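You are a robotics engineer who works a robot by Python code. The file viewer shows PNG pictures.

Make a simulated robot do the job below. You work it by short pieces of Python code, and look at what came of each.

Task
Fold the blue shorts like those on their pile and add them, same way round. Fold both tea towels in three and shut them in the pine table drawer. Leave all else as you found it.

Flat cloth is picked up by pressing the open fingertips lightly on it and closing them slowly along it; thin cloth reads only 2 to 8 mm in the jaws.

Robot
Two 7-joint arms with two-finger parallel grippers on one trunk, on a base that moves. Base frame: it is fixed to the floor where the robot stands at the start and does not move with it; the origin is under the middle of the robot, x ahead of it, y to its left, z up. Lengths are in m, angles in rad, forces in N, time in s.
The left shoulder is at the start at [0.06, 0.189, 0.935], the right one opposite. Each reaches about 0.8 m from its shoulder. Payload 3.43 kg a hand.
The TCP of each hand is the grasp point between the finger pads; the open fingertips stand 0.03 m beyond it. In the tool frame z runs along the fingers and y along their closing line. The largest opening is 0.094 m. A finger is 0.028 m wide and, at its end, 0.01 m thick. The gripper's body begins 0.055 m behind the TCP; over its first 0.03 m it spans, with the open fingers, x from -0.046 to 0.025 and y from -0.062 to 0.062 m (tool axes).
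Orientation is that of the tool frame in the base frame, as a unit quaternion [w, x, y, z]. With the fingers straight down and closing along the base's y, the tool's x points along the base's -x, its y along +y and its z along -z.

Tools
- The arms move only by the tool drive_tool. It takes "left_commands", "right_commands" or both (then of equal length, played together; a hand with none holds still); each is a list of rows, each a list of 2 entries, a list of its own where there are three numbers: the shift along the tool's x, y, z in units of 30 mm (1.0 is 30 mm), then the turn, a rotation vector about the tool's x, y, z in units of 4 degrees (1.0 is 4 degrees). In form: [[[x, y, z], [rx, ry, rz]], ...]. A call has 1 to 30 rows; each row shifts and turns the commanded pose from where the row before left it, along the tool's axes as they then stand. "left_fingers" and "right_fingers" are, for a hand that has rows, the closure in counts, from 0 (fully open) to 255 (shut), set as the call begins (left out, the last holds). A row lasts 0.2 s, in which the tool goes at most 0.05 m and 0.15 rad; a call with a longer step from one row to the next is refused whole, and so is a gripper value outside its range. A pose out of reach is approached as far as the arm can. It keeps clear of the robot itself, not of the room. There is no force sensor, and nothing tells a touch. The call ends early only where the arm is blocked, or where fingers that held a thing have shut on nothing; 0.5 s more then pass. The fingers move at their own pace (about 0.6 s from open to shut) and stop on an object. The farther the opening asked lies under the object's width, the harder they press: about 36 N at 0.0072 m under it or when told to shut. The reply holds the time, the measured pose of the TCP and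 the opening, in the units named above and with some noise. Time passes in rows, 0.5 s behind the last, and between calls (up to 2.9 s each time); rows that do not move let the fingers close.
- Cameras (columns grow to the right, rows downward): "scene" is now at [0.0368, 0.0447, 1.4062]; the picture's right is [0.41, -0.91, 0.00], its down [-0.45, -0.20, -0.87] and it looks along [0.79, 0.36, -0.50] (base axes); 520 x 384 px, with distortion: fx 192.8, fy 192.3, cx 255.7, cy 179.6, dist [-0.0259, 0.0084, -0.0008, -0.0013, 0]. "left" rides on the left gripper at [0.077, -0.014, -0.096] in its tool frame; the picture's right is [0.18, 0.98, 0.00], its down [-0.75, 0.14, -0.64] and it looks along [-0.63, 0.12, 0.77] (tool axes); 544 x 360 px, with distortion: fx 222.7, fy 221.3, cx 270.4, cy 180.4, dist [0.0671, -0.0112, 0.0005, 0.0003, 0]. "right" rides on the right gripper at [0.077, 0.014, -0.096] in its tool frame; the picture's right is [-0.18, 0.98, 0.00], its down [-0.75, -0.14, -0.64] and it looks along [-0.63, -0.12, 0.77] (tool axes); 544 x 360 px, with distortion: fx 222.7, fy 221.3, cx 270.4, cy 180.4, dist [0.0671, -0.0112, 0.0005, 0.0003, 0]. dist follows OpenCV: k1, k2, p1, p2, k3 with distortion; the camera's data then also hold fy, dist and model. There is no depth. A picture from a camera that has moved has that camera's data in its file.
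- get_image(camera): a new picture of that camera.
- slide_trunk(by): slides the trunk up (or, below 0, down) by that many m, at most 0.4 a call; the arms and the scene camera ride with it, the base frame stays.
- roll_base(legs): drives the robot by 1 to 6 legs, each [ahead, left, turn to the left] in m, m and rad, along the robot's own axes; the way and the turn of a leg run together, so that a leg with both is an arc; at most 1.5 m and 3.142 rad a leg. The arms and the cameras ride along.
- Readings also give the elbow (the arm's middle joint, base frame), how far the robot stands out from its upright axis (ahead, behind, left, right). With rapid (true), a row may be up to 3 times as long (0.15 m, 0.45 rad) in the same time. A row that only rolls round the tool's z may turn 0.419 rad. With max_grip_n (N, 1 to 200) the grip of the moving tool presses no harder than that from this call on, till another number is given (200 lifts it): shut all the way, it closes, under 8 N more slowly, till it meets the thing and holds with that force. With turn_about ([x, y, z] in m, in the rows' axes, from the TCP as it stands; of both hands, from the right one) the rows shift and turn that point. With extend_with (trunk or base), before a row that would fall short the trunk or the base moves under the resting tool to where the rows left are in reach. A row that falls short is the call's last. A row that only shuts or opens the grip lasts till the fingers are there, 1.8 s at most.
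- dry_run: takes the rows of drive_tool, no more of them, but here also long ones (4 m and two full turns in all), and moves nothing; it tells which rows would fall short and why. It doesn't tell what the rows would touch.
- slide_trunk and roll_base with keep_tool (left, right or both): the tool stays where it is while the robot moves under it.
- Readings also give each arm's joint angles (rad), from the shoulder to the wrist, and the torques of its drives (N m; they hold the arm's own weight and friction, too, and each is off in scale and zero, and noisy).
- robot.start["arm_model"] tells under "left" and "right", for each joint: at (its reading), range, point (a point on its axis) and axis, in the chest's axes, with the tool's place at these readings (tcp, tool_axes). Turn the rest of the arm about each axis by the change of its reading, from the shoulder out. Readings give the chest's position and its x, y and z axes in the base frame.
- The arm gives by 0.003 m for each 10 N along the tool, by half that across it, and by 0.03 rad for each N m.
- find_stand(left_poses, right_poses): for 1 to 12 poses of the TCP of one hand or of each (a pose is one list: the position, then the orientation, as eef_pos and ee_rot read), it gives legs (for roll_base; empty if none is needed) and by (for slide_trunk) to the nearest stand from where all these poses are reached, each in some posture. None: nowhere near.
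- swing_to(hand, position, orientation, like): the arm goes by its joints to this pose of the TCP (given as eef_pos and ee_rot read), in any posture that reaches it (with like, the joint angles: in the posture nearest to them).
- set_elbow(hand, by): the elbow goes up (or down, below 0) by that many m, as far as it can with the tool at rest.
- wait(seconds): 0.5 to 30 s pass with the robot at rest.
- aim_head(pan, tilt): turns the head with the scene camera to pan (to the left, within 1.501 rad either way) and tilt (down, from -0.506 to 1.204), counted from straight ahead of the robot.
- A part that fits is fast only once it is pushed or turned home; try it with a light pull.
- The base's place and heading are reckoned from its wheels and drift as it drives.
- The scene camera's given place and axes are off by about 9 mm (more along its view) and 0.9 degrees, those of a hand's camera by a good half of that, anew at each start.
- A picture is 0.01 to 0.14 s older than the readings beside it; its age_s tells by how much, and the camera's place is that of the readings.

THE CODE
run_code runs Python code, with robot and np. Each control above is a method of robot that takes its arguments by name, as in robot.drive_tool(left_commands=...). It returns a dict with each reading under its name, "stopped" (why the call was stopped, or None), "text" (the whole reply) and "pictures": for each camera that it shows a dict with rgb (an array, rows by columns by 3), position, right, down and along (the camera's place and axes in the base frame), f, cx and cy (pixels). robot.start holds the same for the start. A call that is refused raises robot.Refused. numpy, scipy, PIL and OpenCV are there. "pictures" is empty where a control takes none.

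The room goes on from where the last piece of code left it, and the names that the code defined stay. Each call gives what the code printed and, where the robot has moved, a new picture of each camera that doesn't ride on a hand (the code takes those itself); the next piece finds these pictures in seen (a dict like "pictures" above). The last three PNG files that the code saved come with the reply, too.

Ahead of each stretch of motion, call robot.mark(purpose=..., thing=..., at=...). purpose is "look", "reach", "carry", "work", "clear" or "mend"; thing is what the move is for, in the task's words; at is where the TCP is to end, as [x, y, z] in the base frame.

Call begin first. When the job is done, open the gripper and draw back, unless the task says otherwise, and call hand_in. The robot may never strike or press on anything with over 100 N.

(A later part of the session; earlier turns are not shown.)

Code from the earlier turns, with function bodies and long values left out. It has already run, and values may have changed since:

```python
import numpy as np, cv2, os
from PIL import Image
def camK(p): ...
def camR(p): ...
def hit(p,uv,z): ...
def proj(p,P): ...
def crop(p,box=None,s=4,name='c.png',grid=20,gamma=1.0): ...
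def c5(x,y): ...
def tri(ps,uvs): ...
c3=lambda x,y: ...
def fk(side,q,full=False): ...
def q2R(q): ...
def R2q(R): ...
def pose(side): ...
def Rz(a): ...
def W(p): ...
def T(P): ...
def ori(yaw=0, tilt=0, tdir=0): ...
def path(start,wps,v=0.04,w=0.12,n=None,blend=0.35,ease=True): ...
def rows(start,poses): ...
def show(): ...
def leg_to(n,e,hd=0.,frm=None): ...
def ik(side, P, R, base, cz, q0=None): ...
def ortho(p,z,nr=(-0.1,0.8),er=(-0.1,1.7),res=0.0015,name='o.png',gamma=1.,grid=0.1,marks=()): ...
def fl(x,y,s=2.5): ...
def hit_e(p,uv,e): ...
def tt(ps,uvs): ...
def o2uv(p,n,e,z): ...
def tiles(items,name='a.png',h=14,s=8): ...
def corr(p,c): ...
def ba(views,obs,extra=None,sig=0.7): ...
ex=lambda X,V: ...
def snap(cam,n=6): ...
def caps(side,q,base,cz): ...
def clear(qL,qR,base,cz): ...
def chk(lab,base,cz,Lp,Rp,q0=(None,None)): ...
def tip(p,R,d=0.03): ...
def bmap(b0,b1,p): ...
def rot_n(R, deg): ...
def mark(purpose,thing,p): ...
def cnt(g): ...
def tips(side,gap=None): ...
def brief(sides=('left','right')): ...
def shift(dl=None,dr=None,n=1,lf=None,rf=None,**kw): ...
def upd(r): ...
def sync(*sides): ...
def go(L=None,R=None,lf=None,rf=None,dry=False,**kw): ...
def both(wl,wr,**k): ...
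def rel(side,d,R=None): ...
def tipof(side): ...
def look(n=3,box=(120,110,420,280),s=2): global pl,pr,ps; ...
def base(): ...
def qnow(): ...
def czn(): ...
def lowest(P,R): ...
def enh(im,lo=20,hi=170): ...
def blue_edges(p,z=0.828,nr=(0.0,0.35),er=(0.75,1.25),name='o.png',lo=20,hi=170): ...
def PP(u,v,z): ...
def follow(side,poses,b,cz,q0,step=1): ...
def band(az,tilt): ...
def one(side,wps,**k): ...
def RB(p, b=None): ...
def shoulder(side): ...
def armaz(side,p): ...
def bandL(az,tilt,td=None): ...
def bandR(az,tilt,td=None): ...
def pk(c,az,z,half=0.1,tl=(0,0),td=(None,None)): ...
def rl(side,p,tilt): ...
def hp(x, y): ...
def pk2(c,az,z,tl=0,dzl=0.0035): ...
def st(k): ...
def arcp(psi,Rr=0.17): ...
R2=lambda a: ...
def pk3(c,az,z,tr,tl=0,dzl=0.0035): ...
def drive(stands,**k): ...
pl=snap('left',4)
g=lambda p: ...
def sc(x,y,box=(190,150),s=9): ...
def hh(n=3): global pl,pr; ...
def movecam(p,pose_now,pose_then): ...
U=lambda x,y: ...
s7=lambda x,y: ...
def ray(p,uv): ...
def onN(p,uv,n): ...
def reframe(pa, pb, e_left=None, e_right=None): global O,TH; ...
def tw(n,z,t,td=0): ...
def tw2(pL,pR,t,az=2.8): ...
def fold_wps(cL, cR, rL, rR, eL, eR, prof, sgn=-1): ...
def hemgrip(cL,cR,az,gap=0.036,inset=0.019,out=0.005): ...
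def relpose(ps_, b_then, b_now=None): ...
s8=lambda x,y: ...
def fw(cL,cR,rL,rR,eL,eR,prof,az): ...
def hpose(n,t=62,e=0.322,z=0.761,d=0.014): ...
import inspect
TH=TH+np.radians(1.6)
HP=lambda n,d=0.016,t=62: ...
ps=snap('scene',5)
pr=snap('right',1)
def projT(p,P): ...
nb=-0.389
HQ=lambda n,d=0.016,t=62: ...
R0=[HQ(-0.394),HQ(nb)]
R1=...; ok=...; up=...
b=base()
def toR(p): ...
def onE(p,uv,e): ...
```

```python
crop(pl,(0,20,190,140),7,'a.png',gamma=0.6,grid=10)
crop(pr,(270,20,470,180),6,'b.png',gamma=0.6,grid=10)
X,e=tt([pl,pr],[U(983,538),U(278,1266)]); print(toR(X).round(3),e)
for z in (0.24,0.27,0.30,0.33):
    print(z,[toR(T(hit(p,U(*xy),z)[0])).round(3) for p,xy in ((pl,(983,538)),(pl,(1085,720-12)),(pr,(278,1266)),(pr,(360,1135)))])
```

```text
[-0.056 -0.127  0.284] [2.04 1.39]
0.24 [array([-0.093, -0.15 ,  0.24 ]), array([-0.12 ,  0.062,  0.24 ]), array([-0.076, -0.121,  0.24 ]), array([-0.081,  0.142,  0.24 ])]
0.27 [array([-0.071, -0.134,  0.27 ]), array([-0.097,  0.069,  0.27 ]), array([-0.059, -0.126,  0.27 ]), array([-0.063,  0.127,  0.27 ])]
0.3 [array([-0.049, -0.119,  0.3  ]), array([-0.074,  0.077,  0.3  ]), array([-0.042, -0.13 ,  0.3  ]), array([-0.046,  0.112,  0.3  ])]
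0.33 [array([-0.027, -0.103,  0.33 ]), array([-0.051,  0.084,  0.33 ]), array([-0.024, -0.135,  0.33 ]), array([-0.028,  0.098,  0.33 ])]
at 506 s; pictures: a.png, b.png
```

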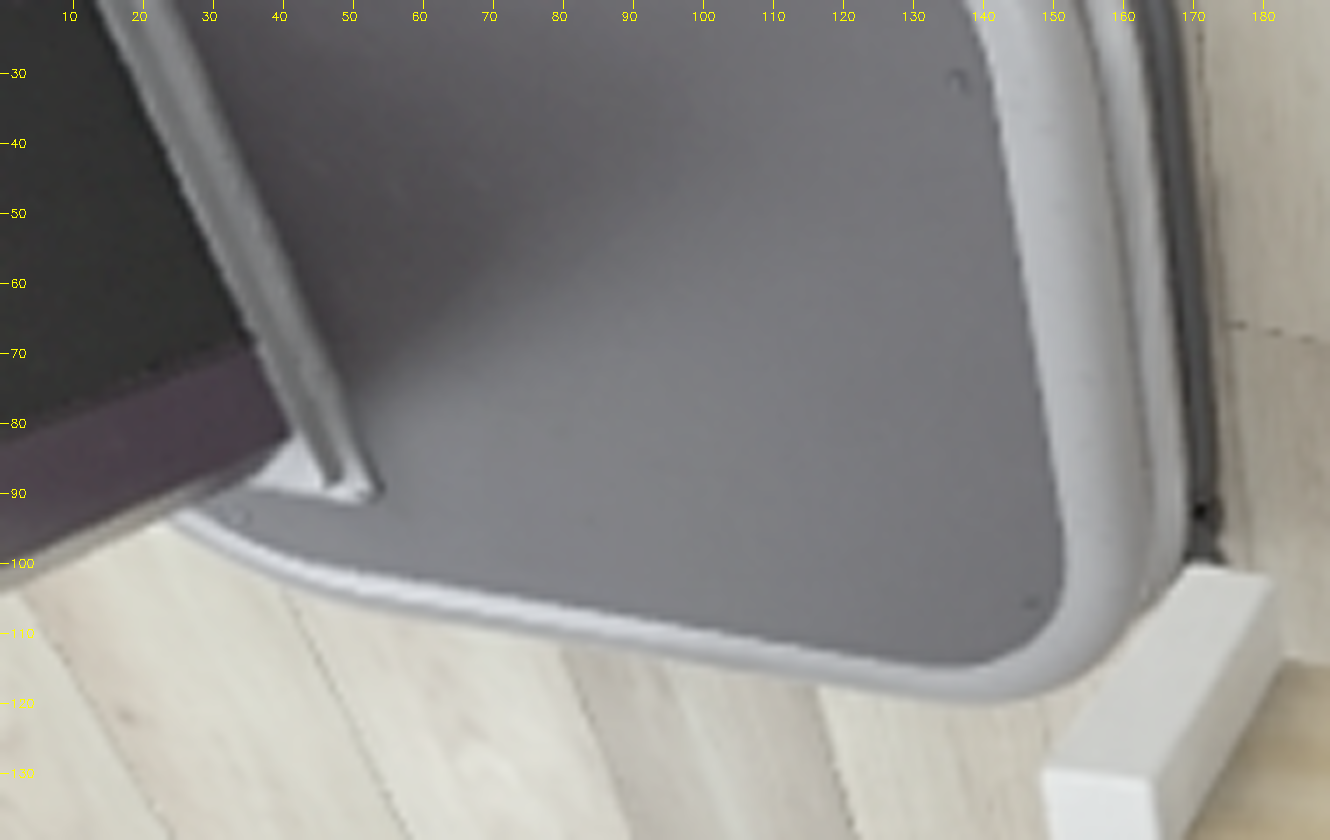

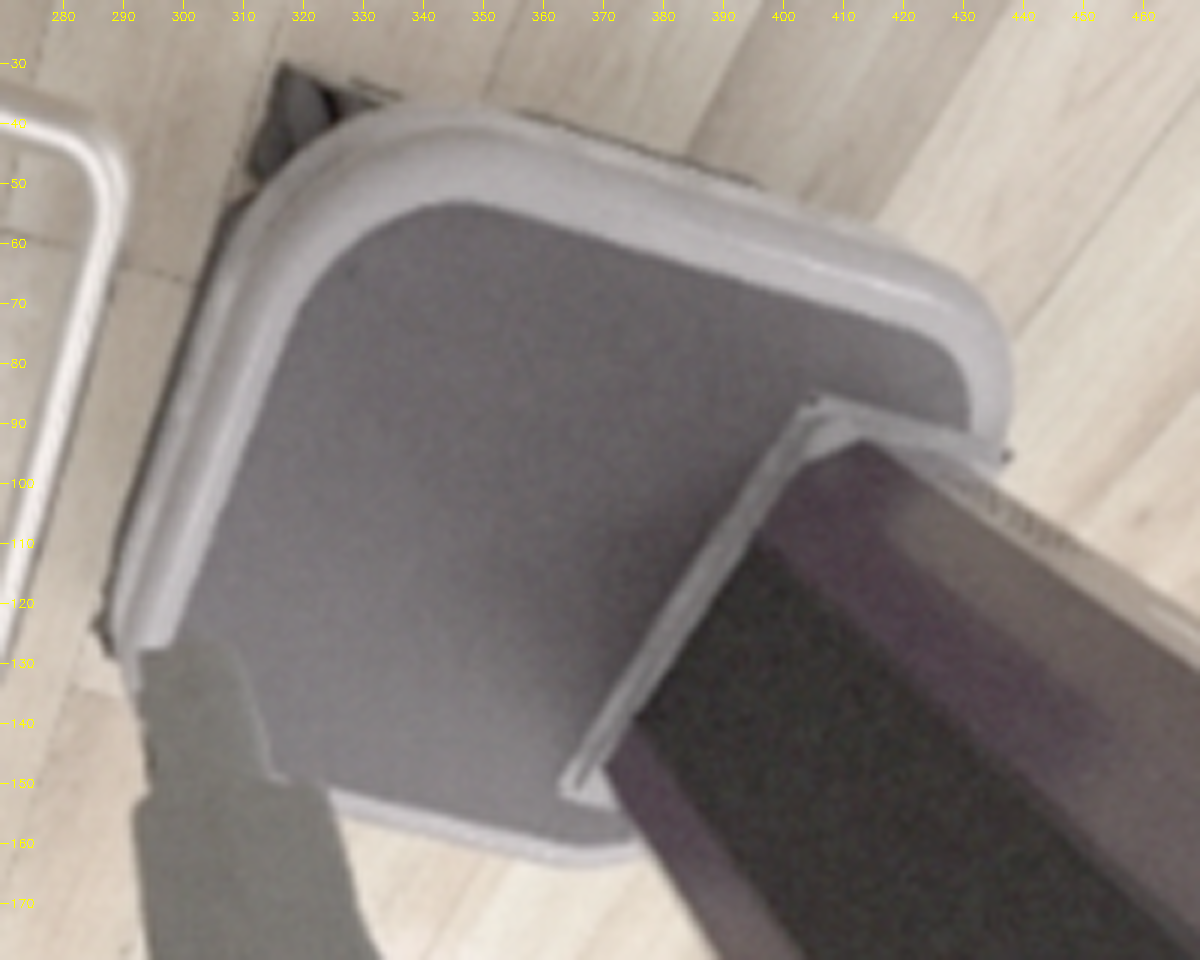

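```python
for a,c in (((35.5,69),(396,108)),((41.5,82),(403,97)),((53.5,90),(404,87))):
    X,e=tt([pl,pr],[a,c]); print(toR(X).round(3),e)
for z in (0.27,0.285,0.30):
    print(z,[toR(T(hit(pr,uv,z)[0])).round(3) for uv in ((396,108),(375.5,139),(370.5,147),(413,92.5))])
for j in robot.start['arm_model']['left']['joints'] if 'joints' in robot.start['arm_model']['left'] else []: print(j['range'])
qn=np.array([0.,1.5,-0.06,0.74,0,0.9,-1.55])
for cz in (1.15,1.186,1.22,1.25):
    out=[]
    for t in (0,1.5,3,5):
        best=0
        for x in np.arange(0.58,0.70,0.005):
            P,R_=tip([x,0.175,0.822],bandL(0,t,0)); q,e1,e2=ik('left',P,R_,(0,0,0),cz,qn)
            if e1<0.001 and e2<0.004: best=x
        out.append(round(best,3))
    print(cz,out)
```

```text
[-0.064 -0.064  0.296] [1.82 1.06]
[-0.065 -0.1    0.295] [2.08 1.31]
[-0.055 -0.125  0.282] [1.24 0.85]
0.27 [array([-0.076, -0.059,  0.27 ]), array([-0.076,  0.064,  0.27 ]), array([-0.077,  0.1  ,  0.27 ]), array([-0.096, -0.116,  0.27 ])]
0.285 [array([-0.067, -0.062,  0.285]), array([-0.067,  0.058,  0.285]), array([-0.068,  0.093,  0.285]), array([-0.087, -0.119,  0.285])]
0.3 [array([-0.058, -0.066,  0.3  ]), array([-0.058,  0.052,  0.3  ]), array([-0.059,  0.086,  0.3  ]), array([-0.077, -0.121,  0.3  ])]
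1.15 [np.float64(0.62), np.float64(0.63), np.float64(0.64), np.float64(0.65)]
1.186 [np.float64(0.62), np.float64(0.63), np.float64(0.64), np.float64(0.65)]
1.22 [np.float64(0.62), np.float64(0.625), np.float64(0.635), np.float64(0.645)]
1.25 [np.float64(0.615), np.float64(0.62), np.float64(0.63), np.float64(0.64)]
at 506 s; pictures: none, as the robot has not moved
```

```python
bP=(-0.354,0.352,-3.0)
oL=tip([0.258,0.527,0.872],bandL(-3,3,-3)); oR=tip([0.238,0.19,0.870],bandR(-3,3,-3))
mark('reach','orange tea towel',(oL[0]+oR[0])/2)
L,R=both([relpose(oL,bP)],[relpose(oR,bP)],v=0.04,w=0.12)
print(len(L))
if go(L,R,dry=True):
    go(L,R,lf=cnt(0.056),rf=cnt(0.056))
    drive([(-0.40,0.356,-2.7)])
    look(box=(170,120,350,260)); brief()
```

```text
8
[[0.35, -0.12, -0.04]] [-0.405  0.353 -2.85 ]
left tcp [0.2042 0.5345 0.9017] lowest tip z 0.8701 gap 0.056 tq [0.88, -17.48, -8.82, -4.5, 0.04, -0.24, 0.28]
right tcp [0.1883 0.1967 0.8998] lowest tip z 0.8684 gap 0.0556 tq [-0.05, -18.65, -10.55, -5.31, 0.04, -0.08, -0.06]
at 512 s; pictures: scene, h.png, a.png
```

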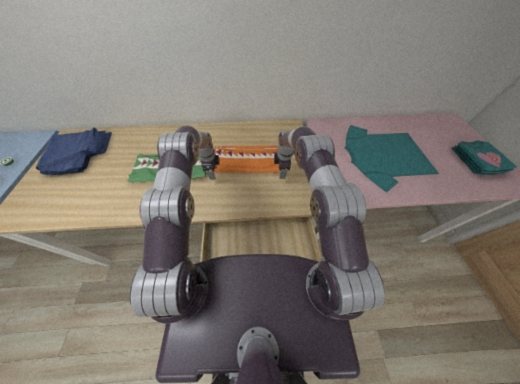

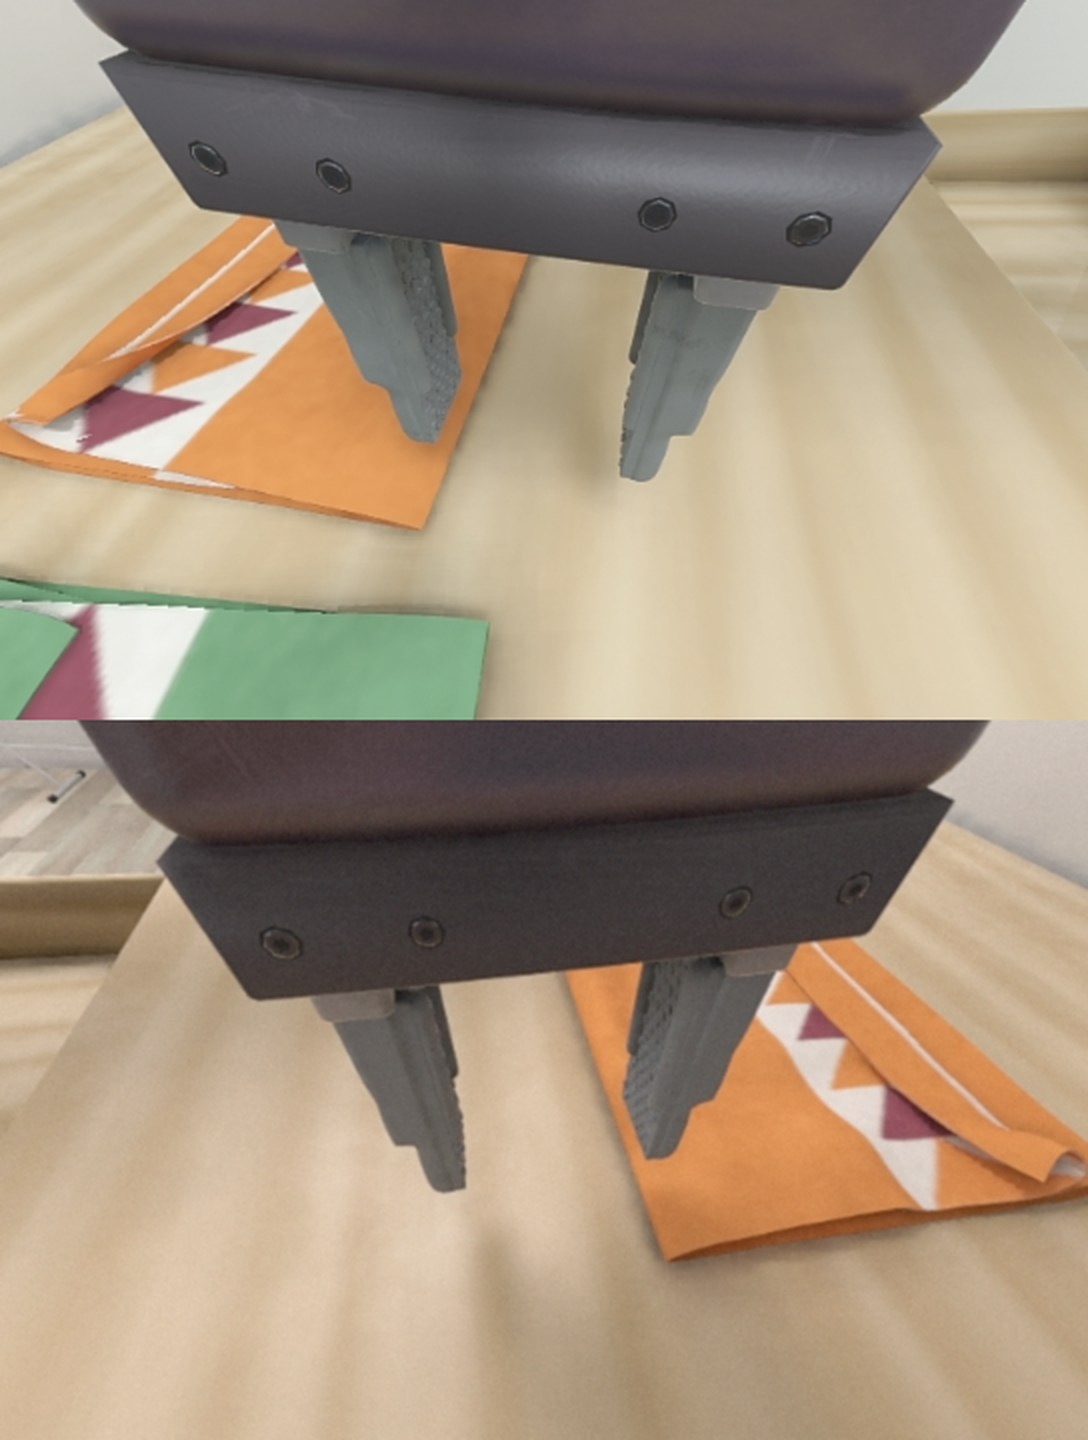

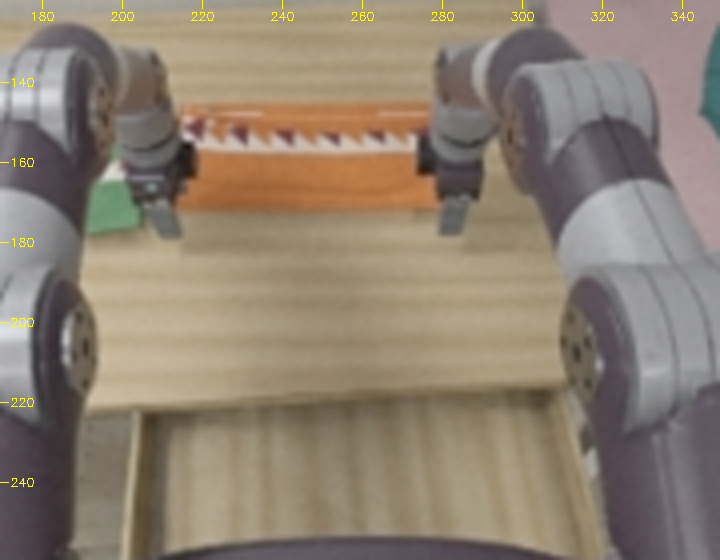

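```python
print('edge L',[T(hit(pl,U(*xy),0.823)[0]).round(3) for xy in ((935,190),(1085,385))])
print('edge R',[T(hit(pr,U(*xy),0.821)[0]).round(3) for xy in ((162,885),(10,1128))])
print('edge S',[T(hit(ps,sc(x,y,(170,120,350,260),4),0.821)[0]).round(3) for x,y in ((90,408),(330,395),(555,381))])
print('L',[T(hit(pl,U(*xy),0.826)[0]).round(3) for xy in ((422,529),(475,390),(527,256),(0,452))])
print('R',[T(hit(pr,U(*xy),0.823)[0]).round(3) for xy in ((669,1260),(618,1110),(567,972),(1087,1190))])
crop(pl,(310,70,544,170),6,'a.png',grid=10); crop(pr,(0,70,234,170),6,'b.png',grid=10)
```

```text
edge L [array([-0.027,  0.281,  0.823]), array([-0.019,  0.452,  0.823])]
edge R [array([-0.017,  0.483,  0.821]), array([-0.015,  0.276,  0.821])]
edge S [array([-0.024,  0.624,  0.821]), array([-0.025,  0.354,  0.821]), array([-0.024,  0.095,  0.821])]
L [array([0.248, 0.552, 0.826]), array([0.245, 0.485, 0.826]), array([0.238, 0.375, 0.826]), array([0.439, 0.538, 0.826])]
R [array([0.234, 0.166, 0.823]), array([0.238, 0.237, 0.823]), array([0.24 , 0.347, 0.823]), array([0.42 , 0.161, 0.823])]
at 512 s; pictures: a.png, b.png
```

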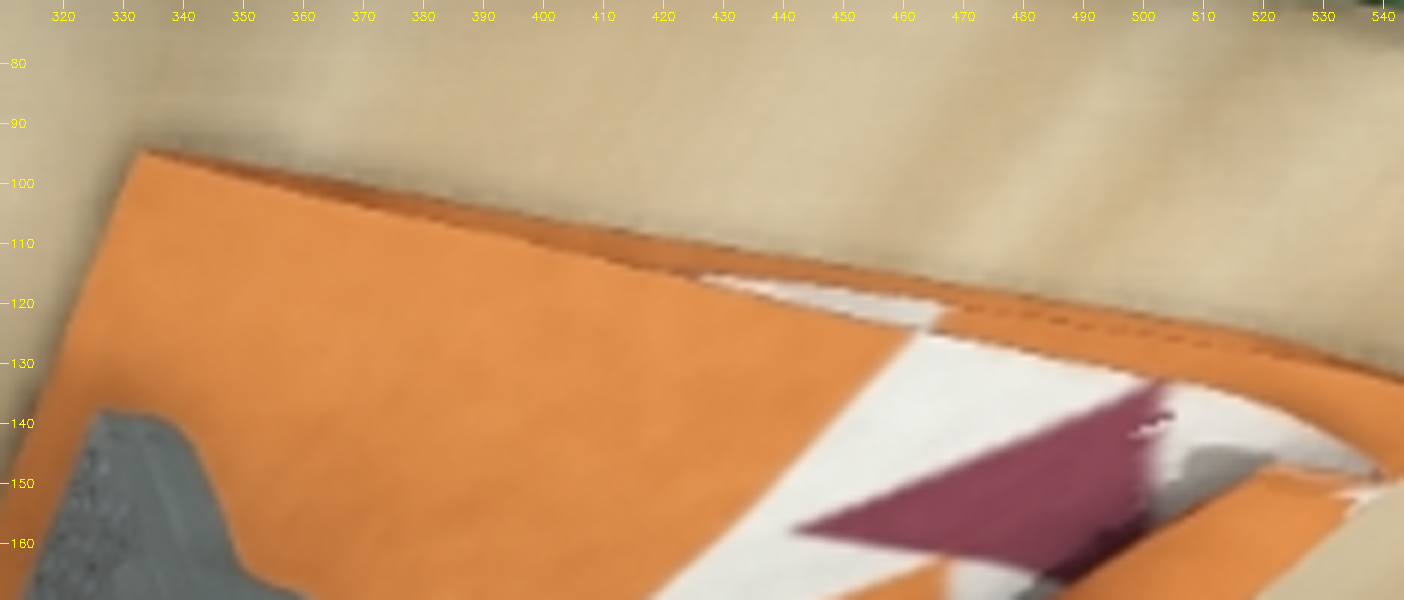

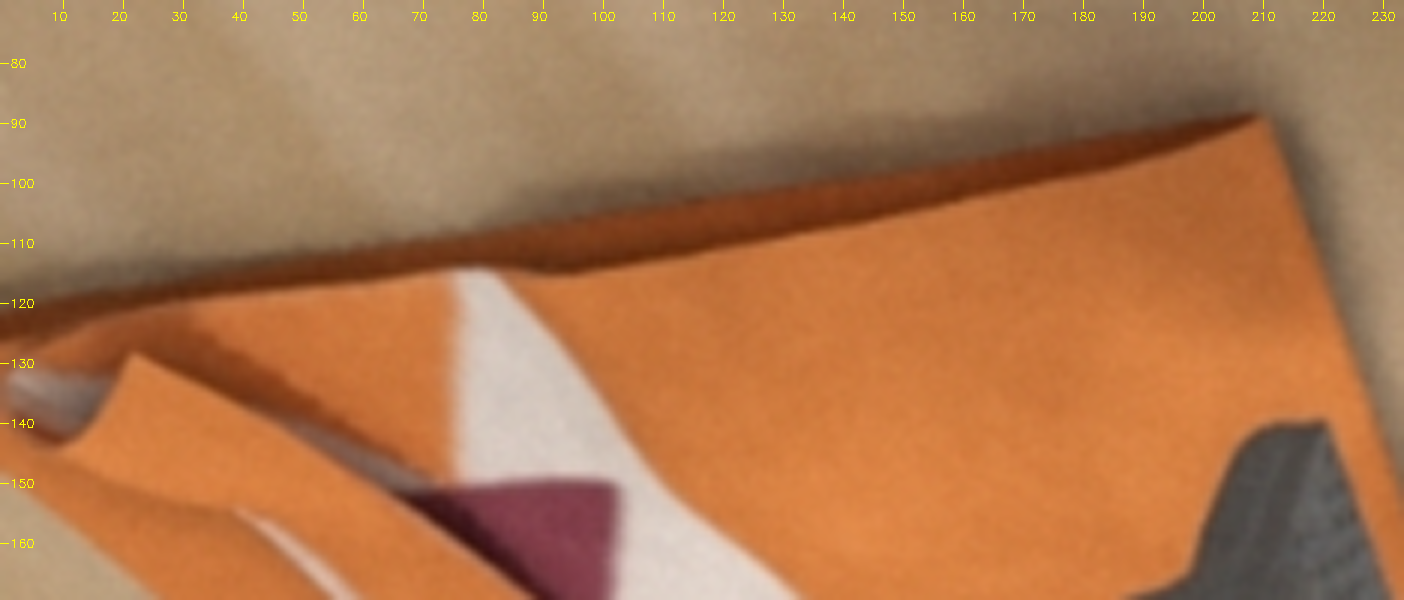

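```python
drive([(-0.346,0.353,-2.0)])
hh(); brief()
import types
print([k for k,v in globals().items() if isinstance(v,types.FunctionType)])
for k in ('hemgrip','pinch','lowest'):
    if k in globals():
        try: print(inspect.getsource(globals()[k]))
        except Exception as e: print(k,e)
```

```text
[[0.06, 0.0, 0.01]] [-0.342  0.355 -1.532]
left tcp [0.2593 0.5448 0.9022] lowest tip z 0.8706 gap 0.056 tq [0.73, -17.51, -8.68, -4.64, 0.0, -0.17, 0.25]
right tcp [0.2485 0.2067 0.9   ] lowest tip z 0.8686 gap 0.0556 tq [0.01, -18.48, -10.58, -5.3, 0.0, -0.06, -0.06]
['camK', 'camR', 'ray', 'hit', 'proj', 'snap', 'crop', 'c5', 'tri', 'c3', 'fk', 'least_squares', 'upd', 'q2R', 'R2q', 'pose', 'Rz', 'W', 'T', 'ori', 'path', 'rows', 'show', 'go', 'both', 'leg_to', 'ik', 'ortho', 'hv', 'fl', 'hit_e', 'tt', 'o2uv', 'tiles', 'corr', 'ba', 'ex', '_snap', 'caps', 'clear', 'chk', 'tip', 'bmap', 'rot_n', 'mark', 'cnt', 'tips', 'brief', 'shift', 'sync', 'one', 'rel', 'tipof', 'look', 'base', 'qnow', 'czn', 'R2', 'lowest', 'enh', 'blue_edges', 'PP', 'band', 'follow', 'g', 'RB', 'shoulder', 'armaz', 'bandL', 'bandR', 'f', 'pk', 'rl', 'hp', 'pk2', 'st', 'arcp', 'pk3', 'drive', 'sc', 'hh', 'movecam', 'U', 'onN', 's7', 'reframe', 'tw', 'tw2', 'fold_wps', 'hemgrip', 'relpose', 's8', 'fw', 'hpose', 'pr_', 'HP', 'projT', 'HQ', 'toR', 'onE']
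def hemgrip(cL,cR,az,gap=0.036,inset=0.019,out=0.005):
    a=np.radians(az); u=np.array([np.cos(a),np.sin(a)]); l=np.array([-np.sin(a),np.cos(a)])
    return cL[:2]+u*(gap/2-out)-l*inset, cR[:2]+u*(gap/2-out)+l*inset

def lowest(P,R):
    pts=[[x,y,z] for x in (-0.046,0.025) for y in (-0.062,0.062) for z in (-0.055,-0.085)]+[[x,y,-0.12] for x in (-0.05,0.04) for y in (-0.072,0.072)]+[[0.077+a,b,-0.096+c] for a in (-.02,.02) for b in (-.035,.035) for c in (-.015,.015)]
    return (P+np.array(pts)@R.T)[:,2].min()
at 514 s; pictures: scene, h.png
```

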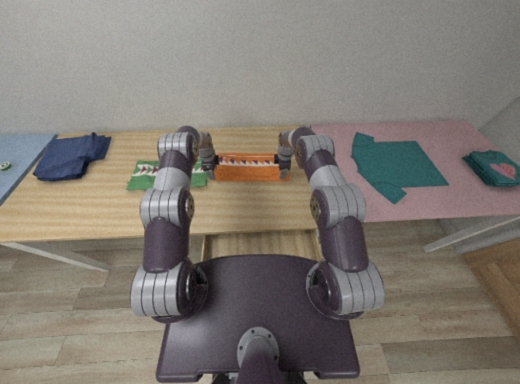

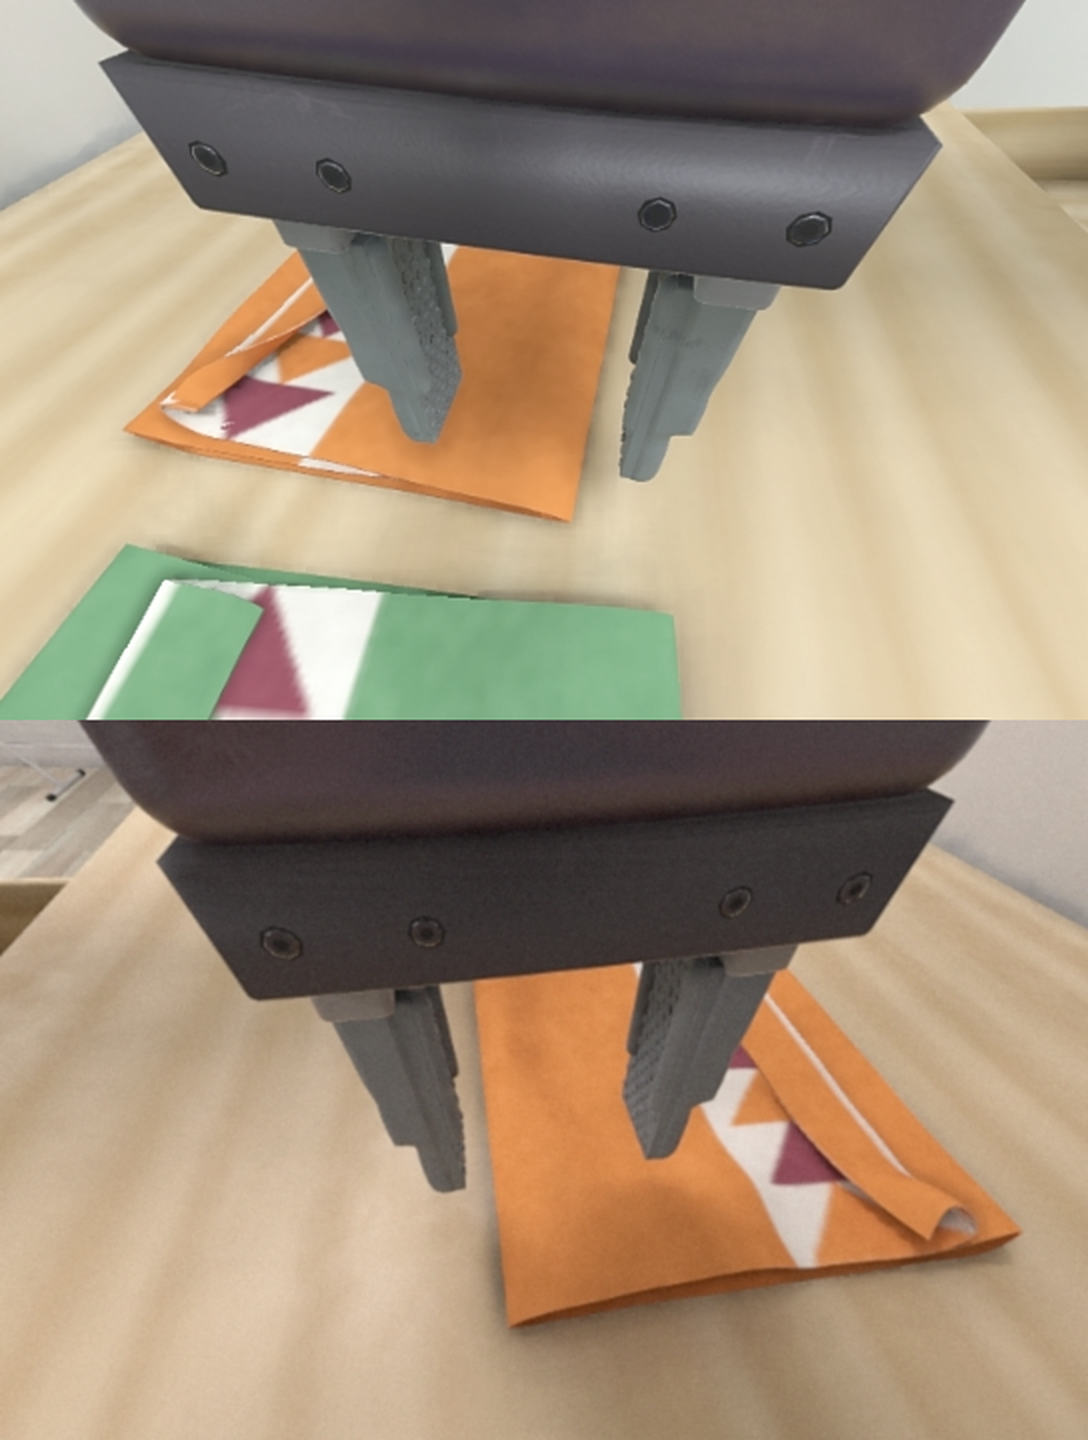

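```python
cl=np.array([T(hit(pl,U(*xy),0.826)[0]) for xy in ((572,520),(597,390),(620,266))]); cr=np.array([T(hit(pr,U(*xy),0.823)[0]) for xy in ((511,1327),(492,1150),(474,985))])
print(cl.round(4),cr.round(4))
eL=cl[0,1]-0.038; eR=cr[0,1]+0.038
nL=np.interp(eL,cl[::-1,1],cl[::-1,0]); nR=np.interp(eR,cr[:,1],cr[:,0]); print(eL,nL,eR,nR)
AZ=-2.0
def G(dn,dz,t,de=0.):
    return tip([nL+dn,eL+de,0.8245+dz],bandL(AZ,t,AZ)),tip([nR+dn,eR-de,0.8213+dz],bandR(AZ,t,AZ))
wp=[G(0.021,0.022,1.8),G(0.022,0.011,1.5)]
L,R=both([w[0] for w in wp],[w[1] for w in wp],v=0.02)
for dz in (0.007,0.0035,0.001,-0.001):
    a,c=G(0.022,dz,1.5); L.append(a); R.append(c)
end=G(0.047,-0.001,3.0)
mark('reach','orange tea towel',(L[-1][0]+R[-1][0])/2)
if go(L+[end[0]],R+[end[1]],dry=True):
    go(L,R); brief(); hh()
```

```text
[[0.2473 0.5526 0.826 ]
 [0.2428 0.4891 0.826 ]
 [0.2367 0.3909 0.826 ]] [[0.233  0.166  0.823 ]
 [0.2349 0.2358 0.823 ]
 [0.2387 0.3531 0.823 ]]
0.5145785851861224 0.24457188375834463 0.20402346522818157 0.2340170221535458
left off aim by [0.0003 0.0001 0.0037]
right off aim by [0.0009 0.0007 0.0041]
left tcp [0.2661 0.5148 0.8572] lowest tip z 0.8261 gap 0.056 tq [0.82, -13.78, -5.35, -2.33, 0.01, -0.01, 0.3]
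right tcp [0.2561 0.2047 0.8544] lowest tip z 0.8232 gap 0.0556 tq [-0.63, -14.64, -6.51, -2.68, 0.17, -0.09, -0.06]
at 516 s; pictures: scene, h.png
```

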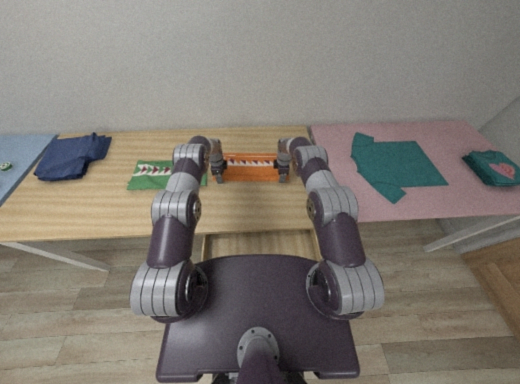

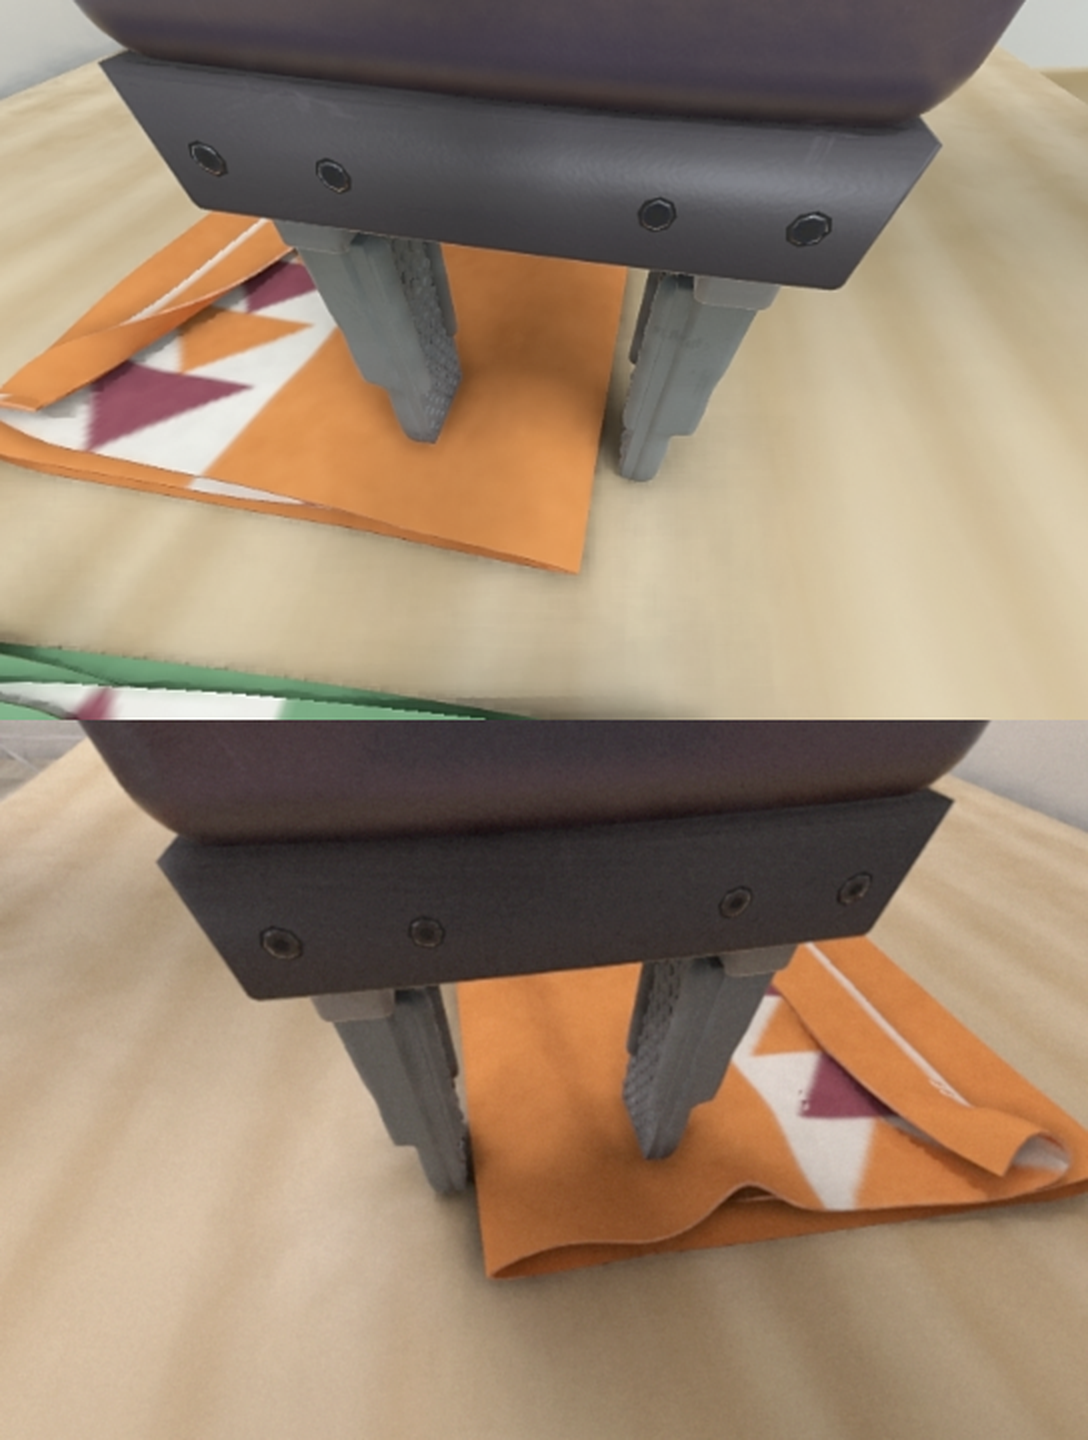

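```python
mark('work','orange tea towel',(end[0][0]+end[1][0])/2)
wp=[G(0.0222,-0.0008,2.7)]
go([wp[0][0]],[wp[0][1]])
brief()
wp=[G(0.030,-0.0008,2.8),G(0.038,-0.0008,2.9),G(0.044,-0.0008,3.0),G(0.046,-0.0008,3.0)]
go([w[0] for w in wp],[w[1] for w in wp],lf=255,rf=255,max_grip_n=7.8)
brief()
go([wp[-1][0]]*2,[wp[-1][1]]*2,lf=255,rf=255,max_grip_n=32)
brief(); hh()
```

```text
left off aim by [0.0006 0.0001 0.0037]
right off aim by [0.0011 0.0006 0.0037]
left tcp [0.2659 0.5147 0.8574] lowest tip z 0.8260 gap 0.056 tq [0.98, -13.33, -6.17, -3.07, 0.11, -0.38, 0.25]
right tcp [0.2559 0.2047 0.8542] lowest tip z 0.8227 gap 0.0556 tq [-0.02, -15.34, -7.61, -3.25, 0.24, -0.04, -0.11]
left off aim by [ 0.0023 -0.0006  0.004 ]
right off aim by [0.0029 0.0006 0.0043]
left tcp [0.2913 0.5141 0.8577] lowest tip z 0.8272 gap 0.0164 tq [0.76, -13.03, -4.21, -1.26, -0.08, 0.45, 0.31]
right tcp [0.2813 0.2047 0.8548] lowest tip z 0.8241 gap 0.0206 tq [0.73, -14.42, -5.5, -1.94, -0.1, 0.31, -0.09]
left off aim by [ 0.0022 -0.0006  0.0042]
right off aim by [0.0027 0.0012 0.0045]
left tcp [0.2912 0.514  0.8579] lowest tip z 0.8275 gap 0.0144 tq [0.94, -12.73, -5.19, -2.43, -0.03, 0.24, 0.27]
right tcp [0.2812 0.2053 0.855 ] lowest tip z 0.8248 gap 0.0068 tq [1.13, -14.17, -6.67, -2.65, -0.32, 0.21, -0.06]
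at 521 s; pictures: scene, h.png
```

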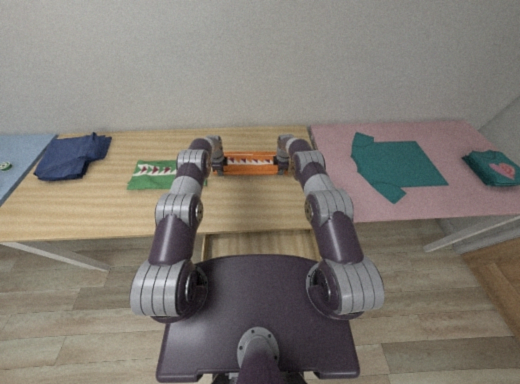

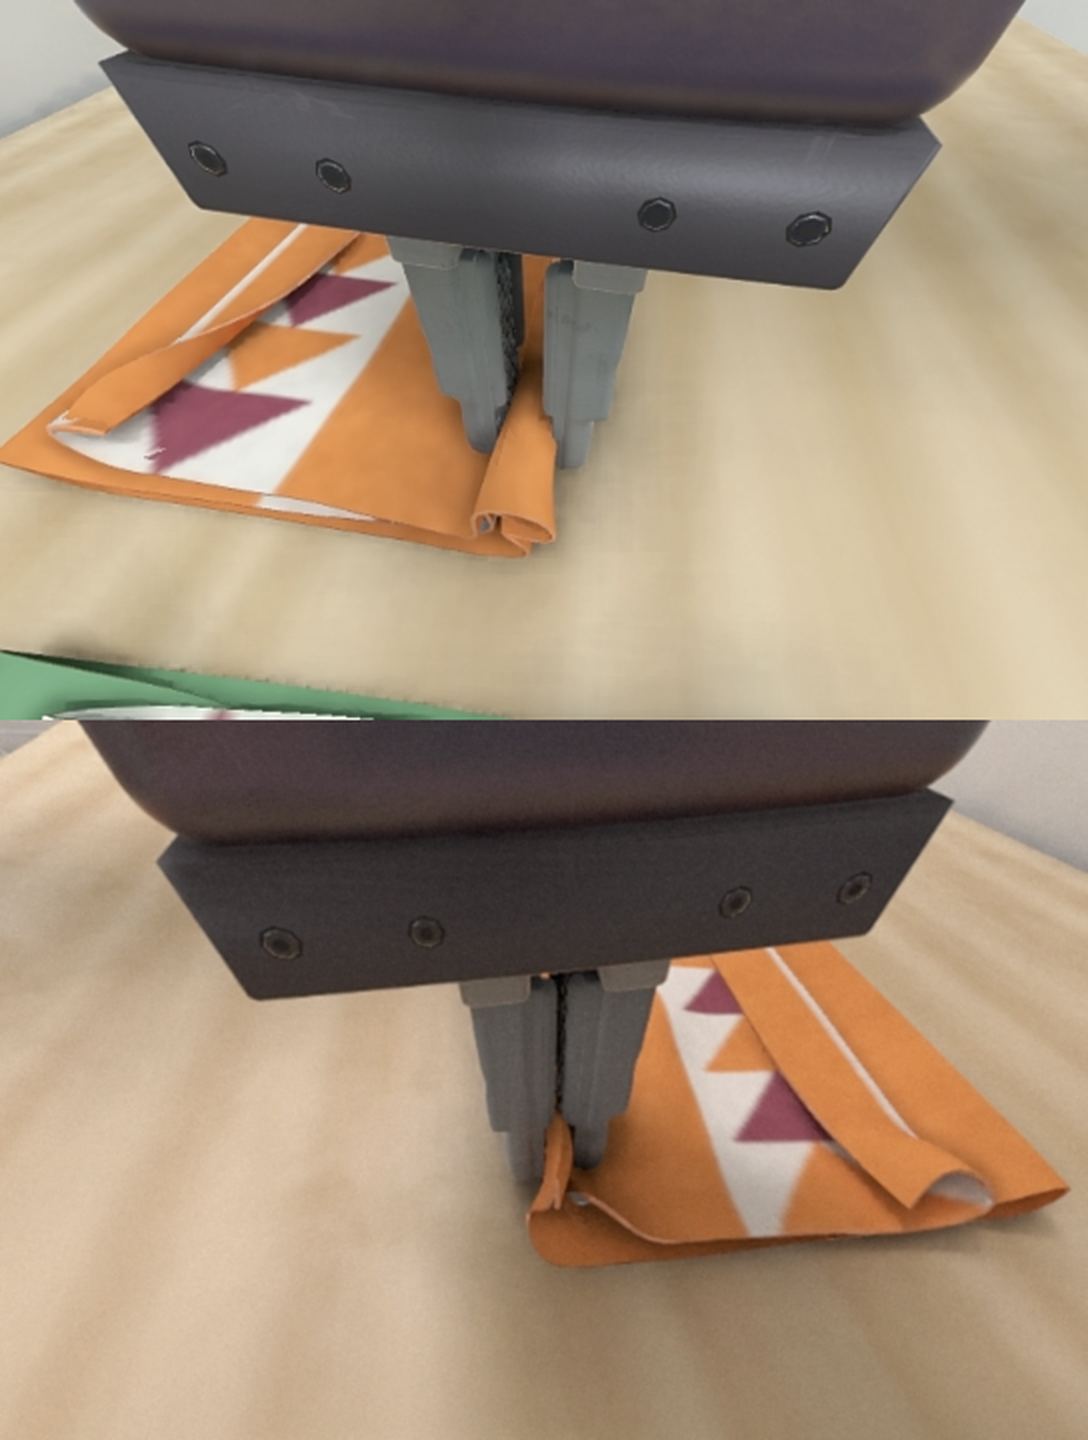

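```python
wp=[G(0.046,0.02,3.5),G(0.035,0.095,5,0.002)]
mark('carry','orange tea towel',W([-0.24,0.324,0.76]))
L,R=both([w[0] for w in wp],[w[1] for w in wp],v=0.022)
go(L,R); brief(); hh()
```

```text
left tcp [0.2776 0.516  0.949 ] lowest tip z 0.9185 gap 0.0132 tq [2.18, -17.87, -9.38, -4.86, -0.32, -0.28, 0.21]
right tcp [0.267  0.2025 0.9457] lowest tip z 0.9155 gap 0.0062 tq [1.35, -19.16, -11.08, -5.48, -0.36, -0.07, -0.12]
at 523 s; pictures: scene, h.png
```

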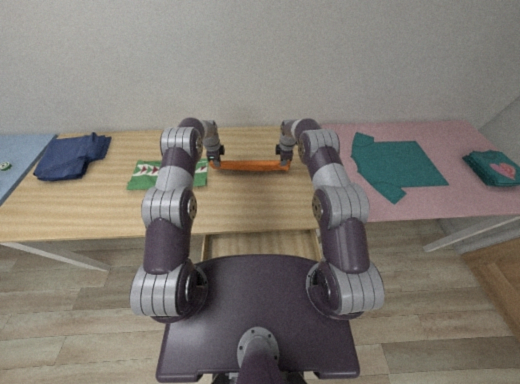

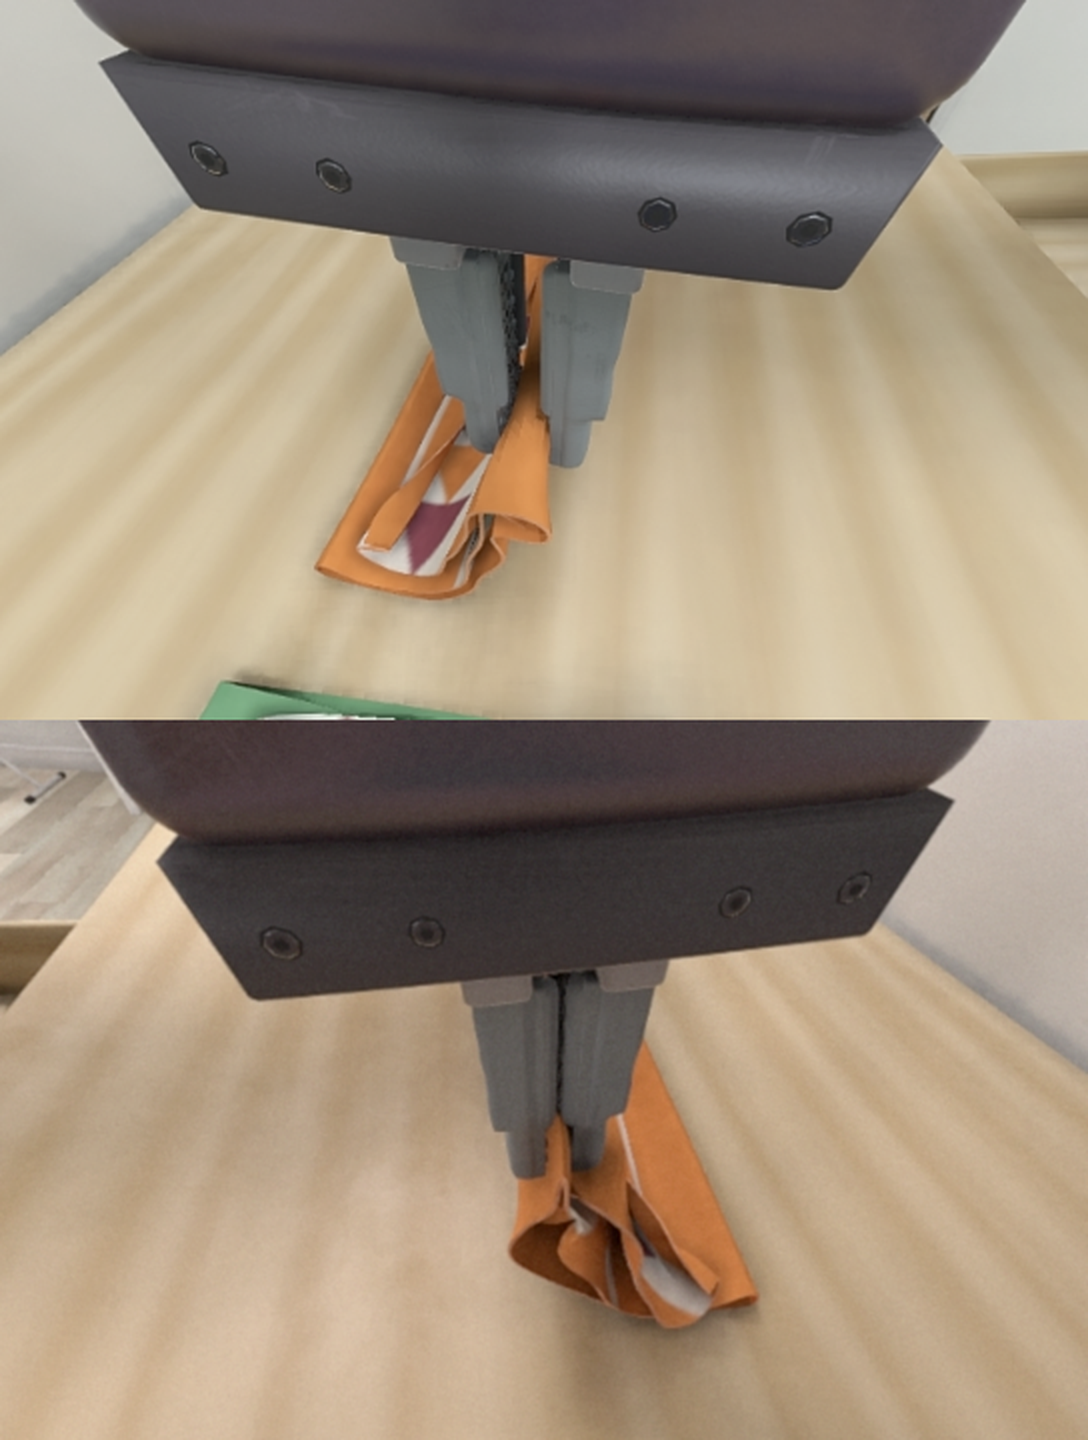

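```python
def zoom(p,box,s,name,gamma=0.75):
    # box in h.png-like flipped pixels of one camera (0..1088, 0..720)
    im=p['rgb'][::-1,::-1]; x0,y0,x1,y1=[v//2 for v in box]
    c=(255*(im[y0:y1,x0:x1]/255.)**gamma).astype(np.uint8)
    Image.fromarray(c).resize(((x1-x0)*s,(y1-y0)*s),Image.LANCZOS).save(name)
pl=snap('left',6); pr=snap('right',8)
zoom(pl,(300,380,600,620),8,'a.png'); zoom(pr,(480,390,780,630),8,'b.png',0.6)
```

```text
at 523 s; pictures: a.png, b.png
```

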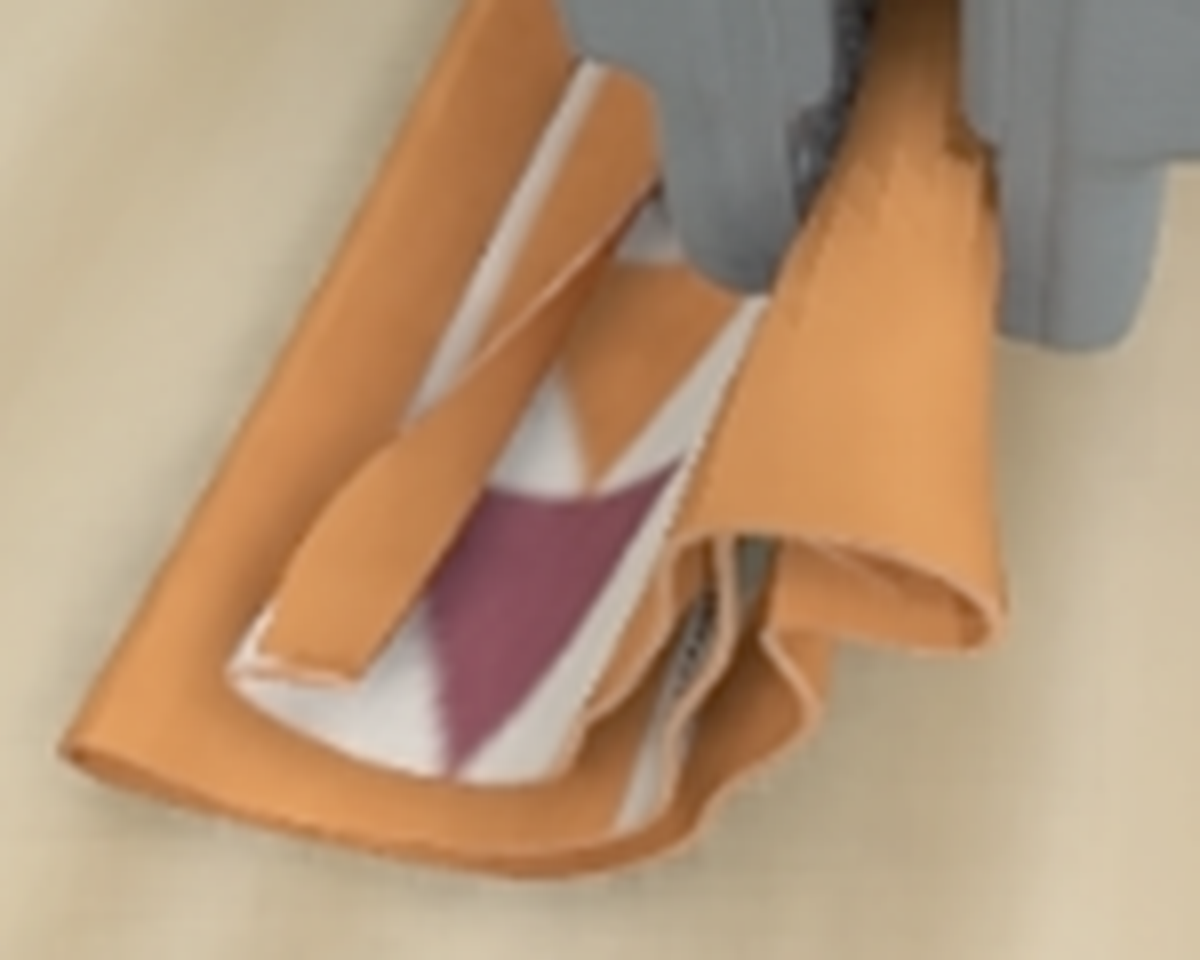

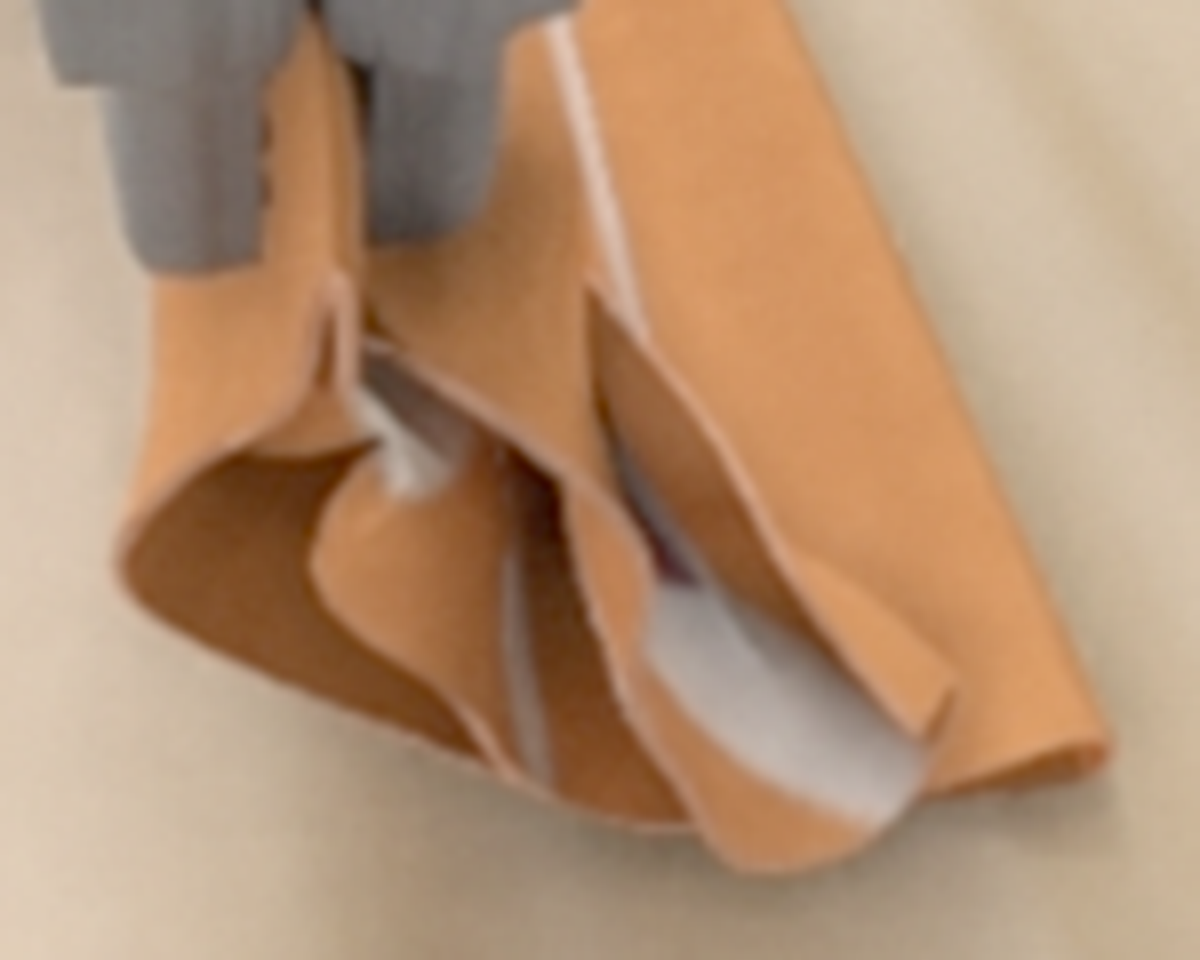

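```python
wp=[G(0.012,0.195,7,0.002)]
L,R=both([w[0] for w in wp],[w[1] for w in wp],v=0.022)
if go(L,R,dry=True): go(L,R)
brief(); look(box=(190,110,320,220))
zoom(pl,(380,380,680,680),6,'a.png'); zoom(pr,(440,390,740,690),6,'b.png',0.6)
```

```text
left tcp [0.2528 0.5159 1.0481] lowest tip z 1.0175 gap 0.0132 tq [1.59, -16.85, -9.06, -4.81, -0.33, -0.36, 0.29]
right tcp [0.2429 0.2023 1.0448] lowest tip z 1.0146 gap 0.0062 tq [1.15, -17.71, -10.88, -5.38, -0.3, -0.12, -0.08]
at 526 s; pictures: scene, h.png, a.png, b.png
```

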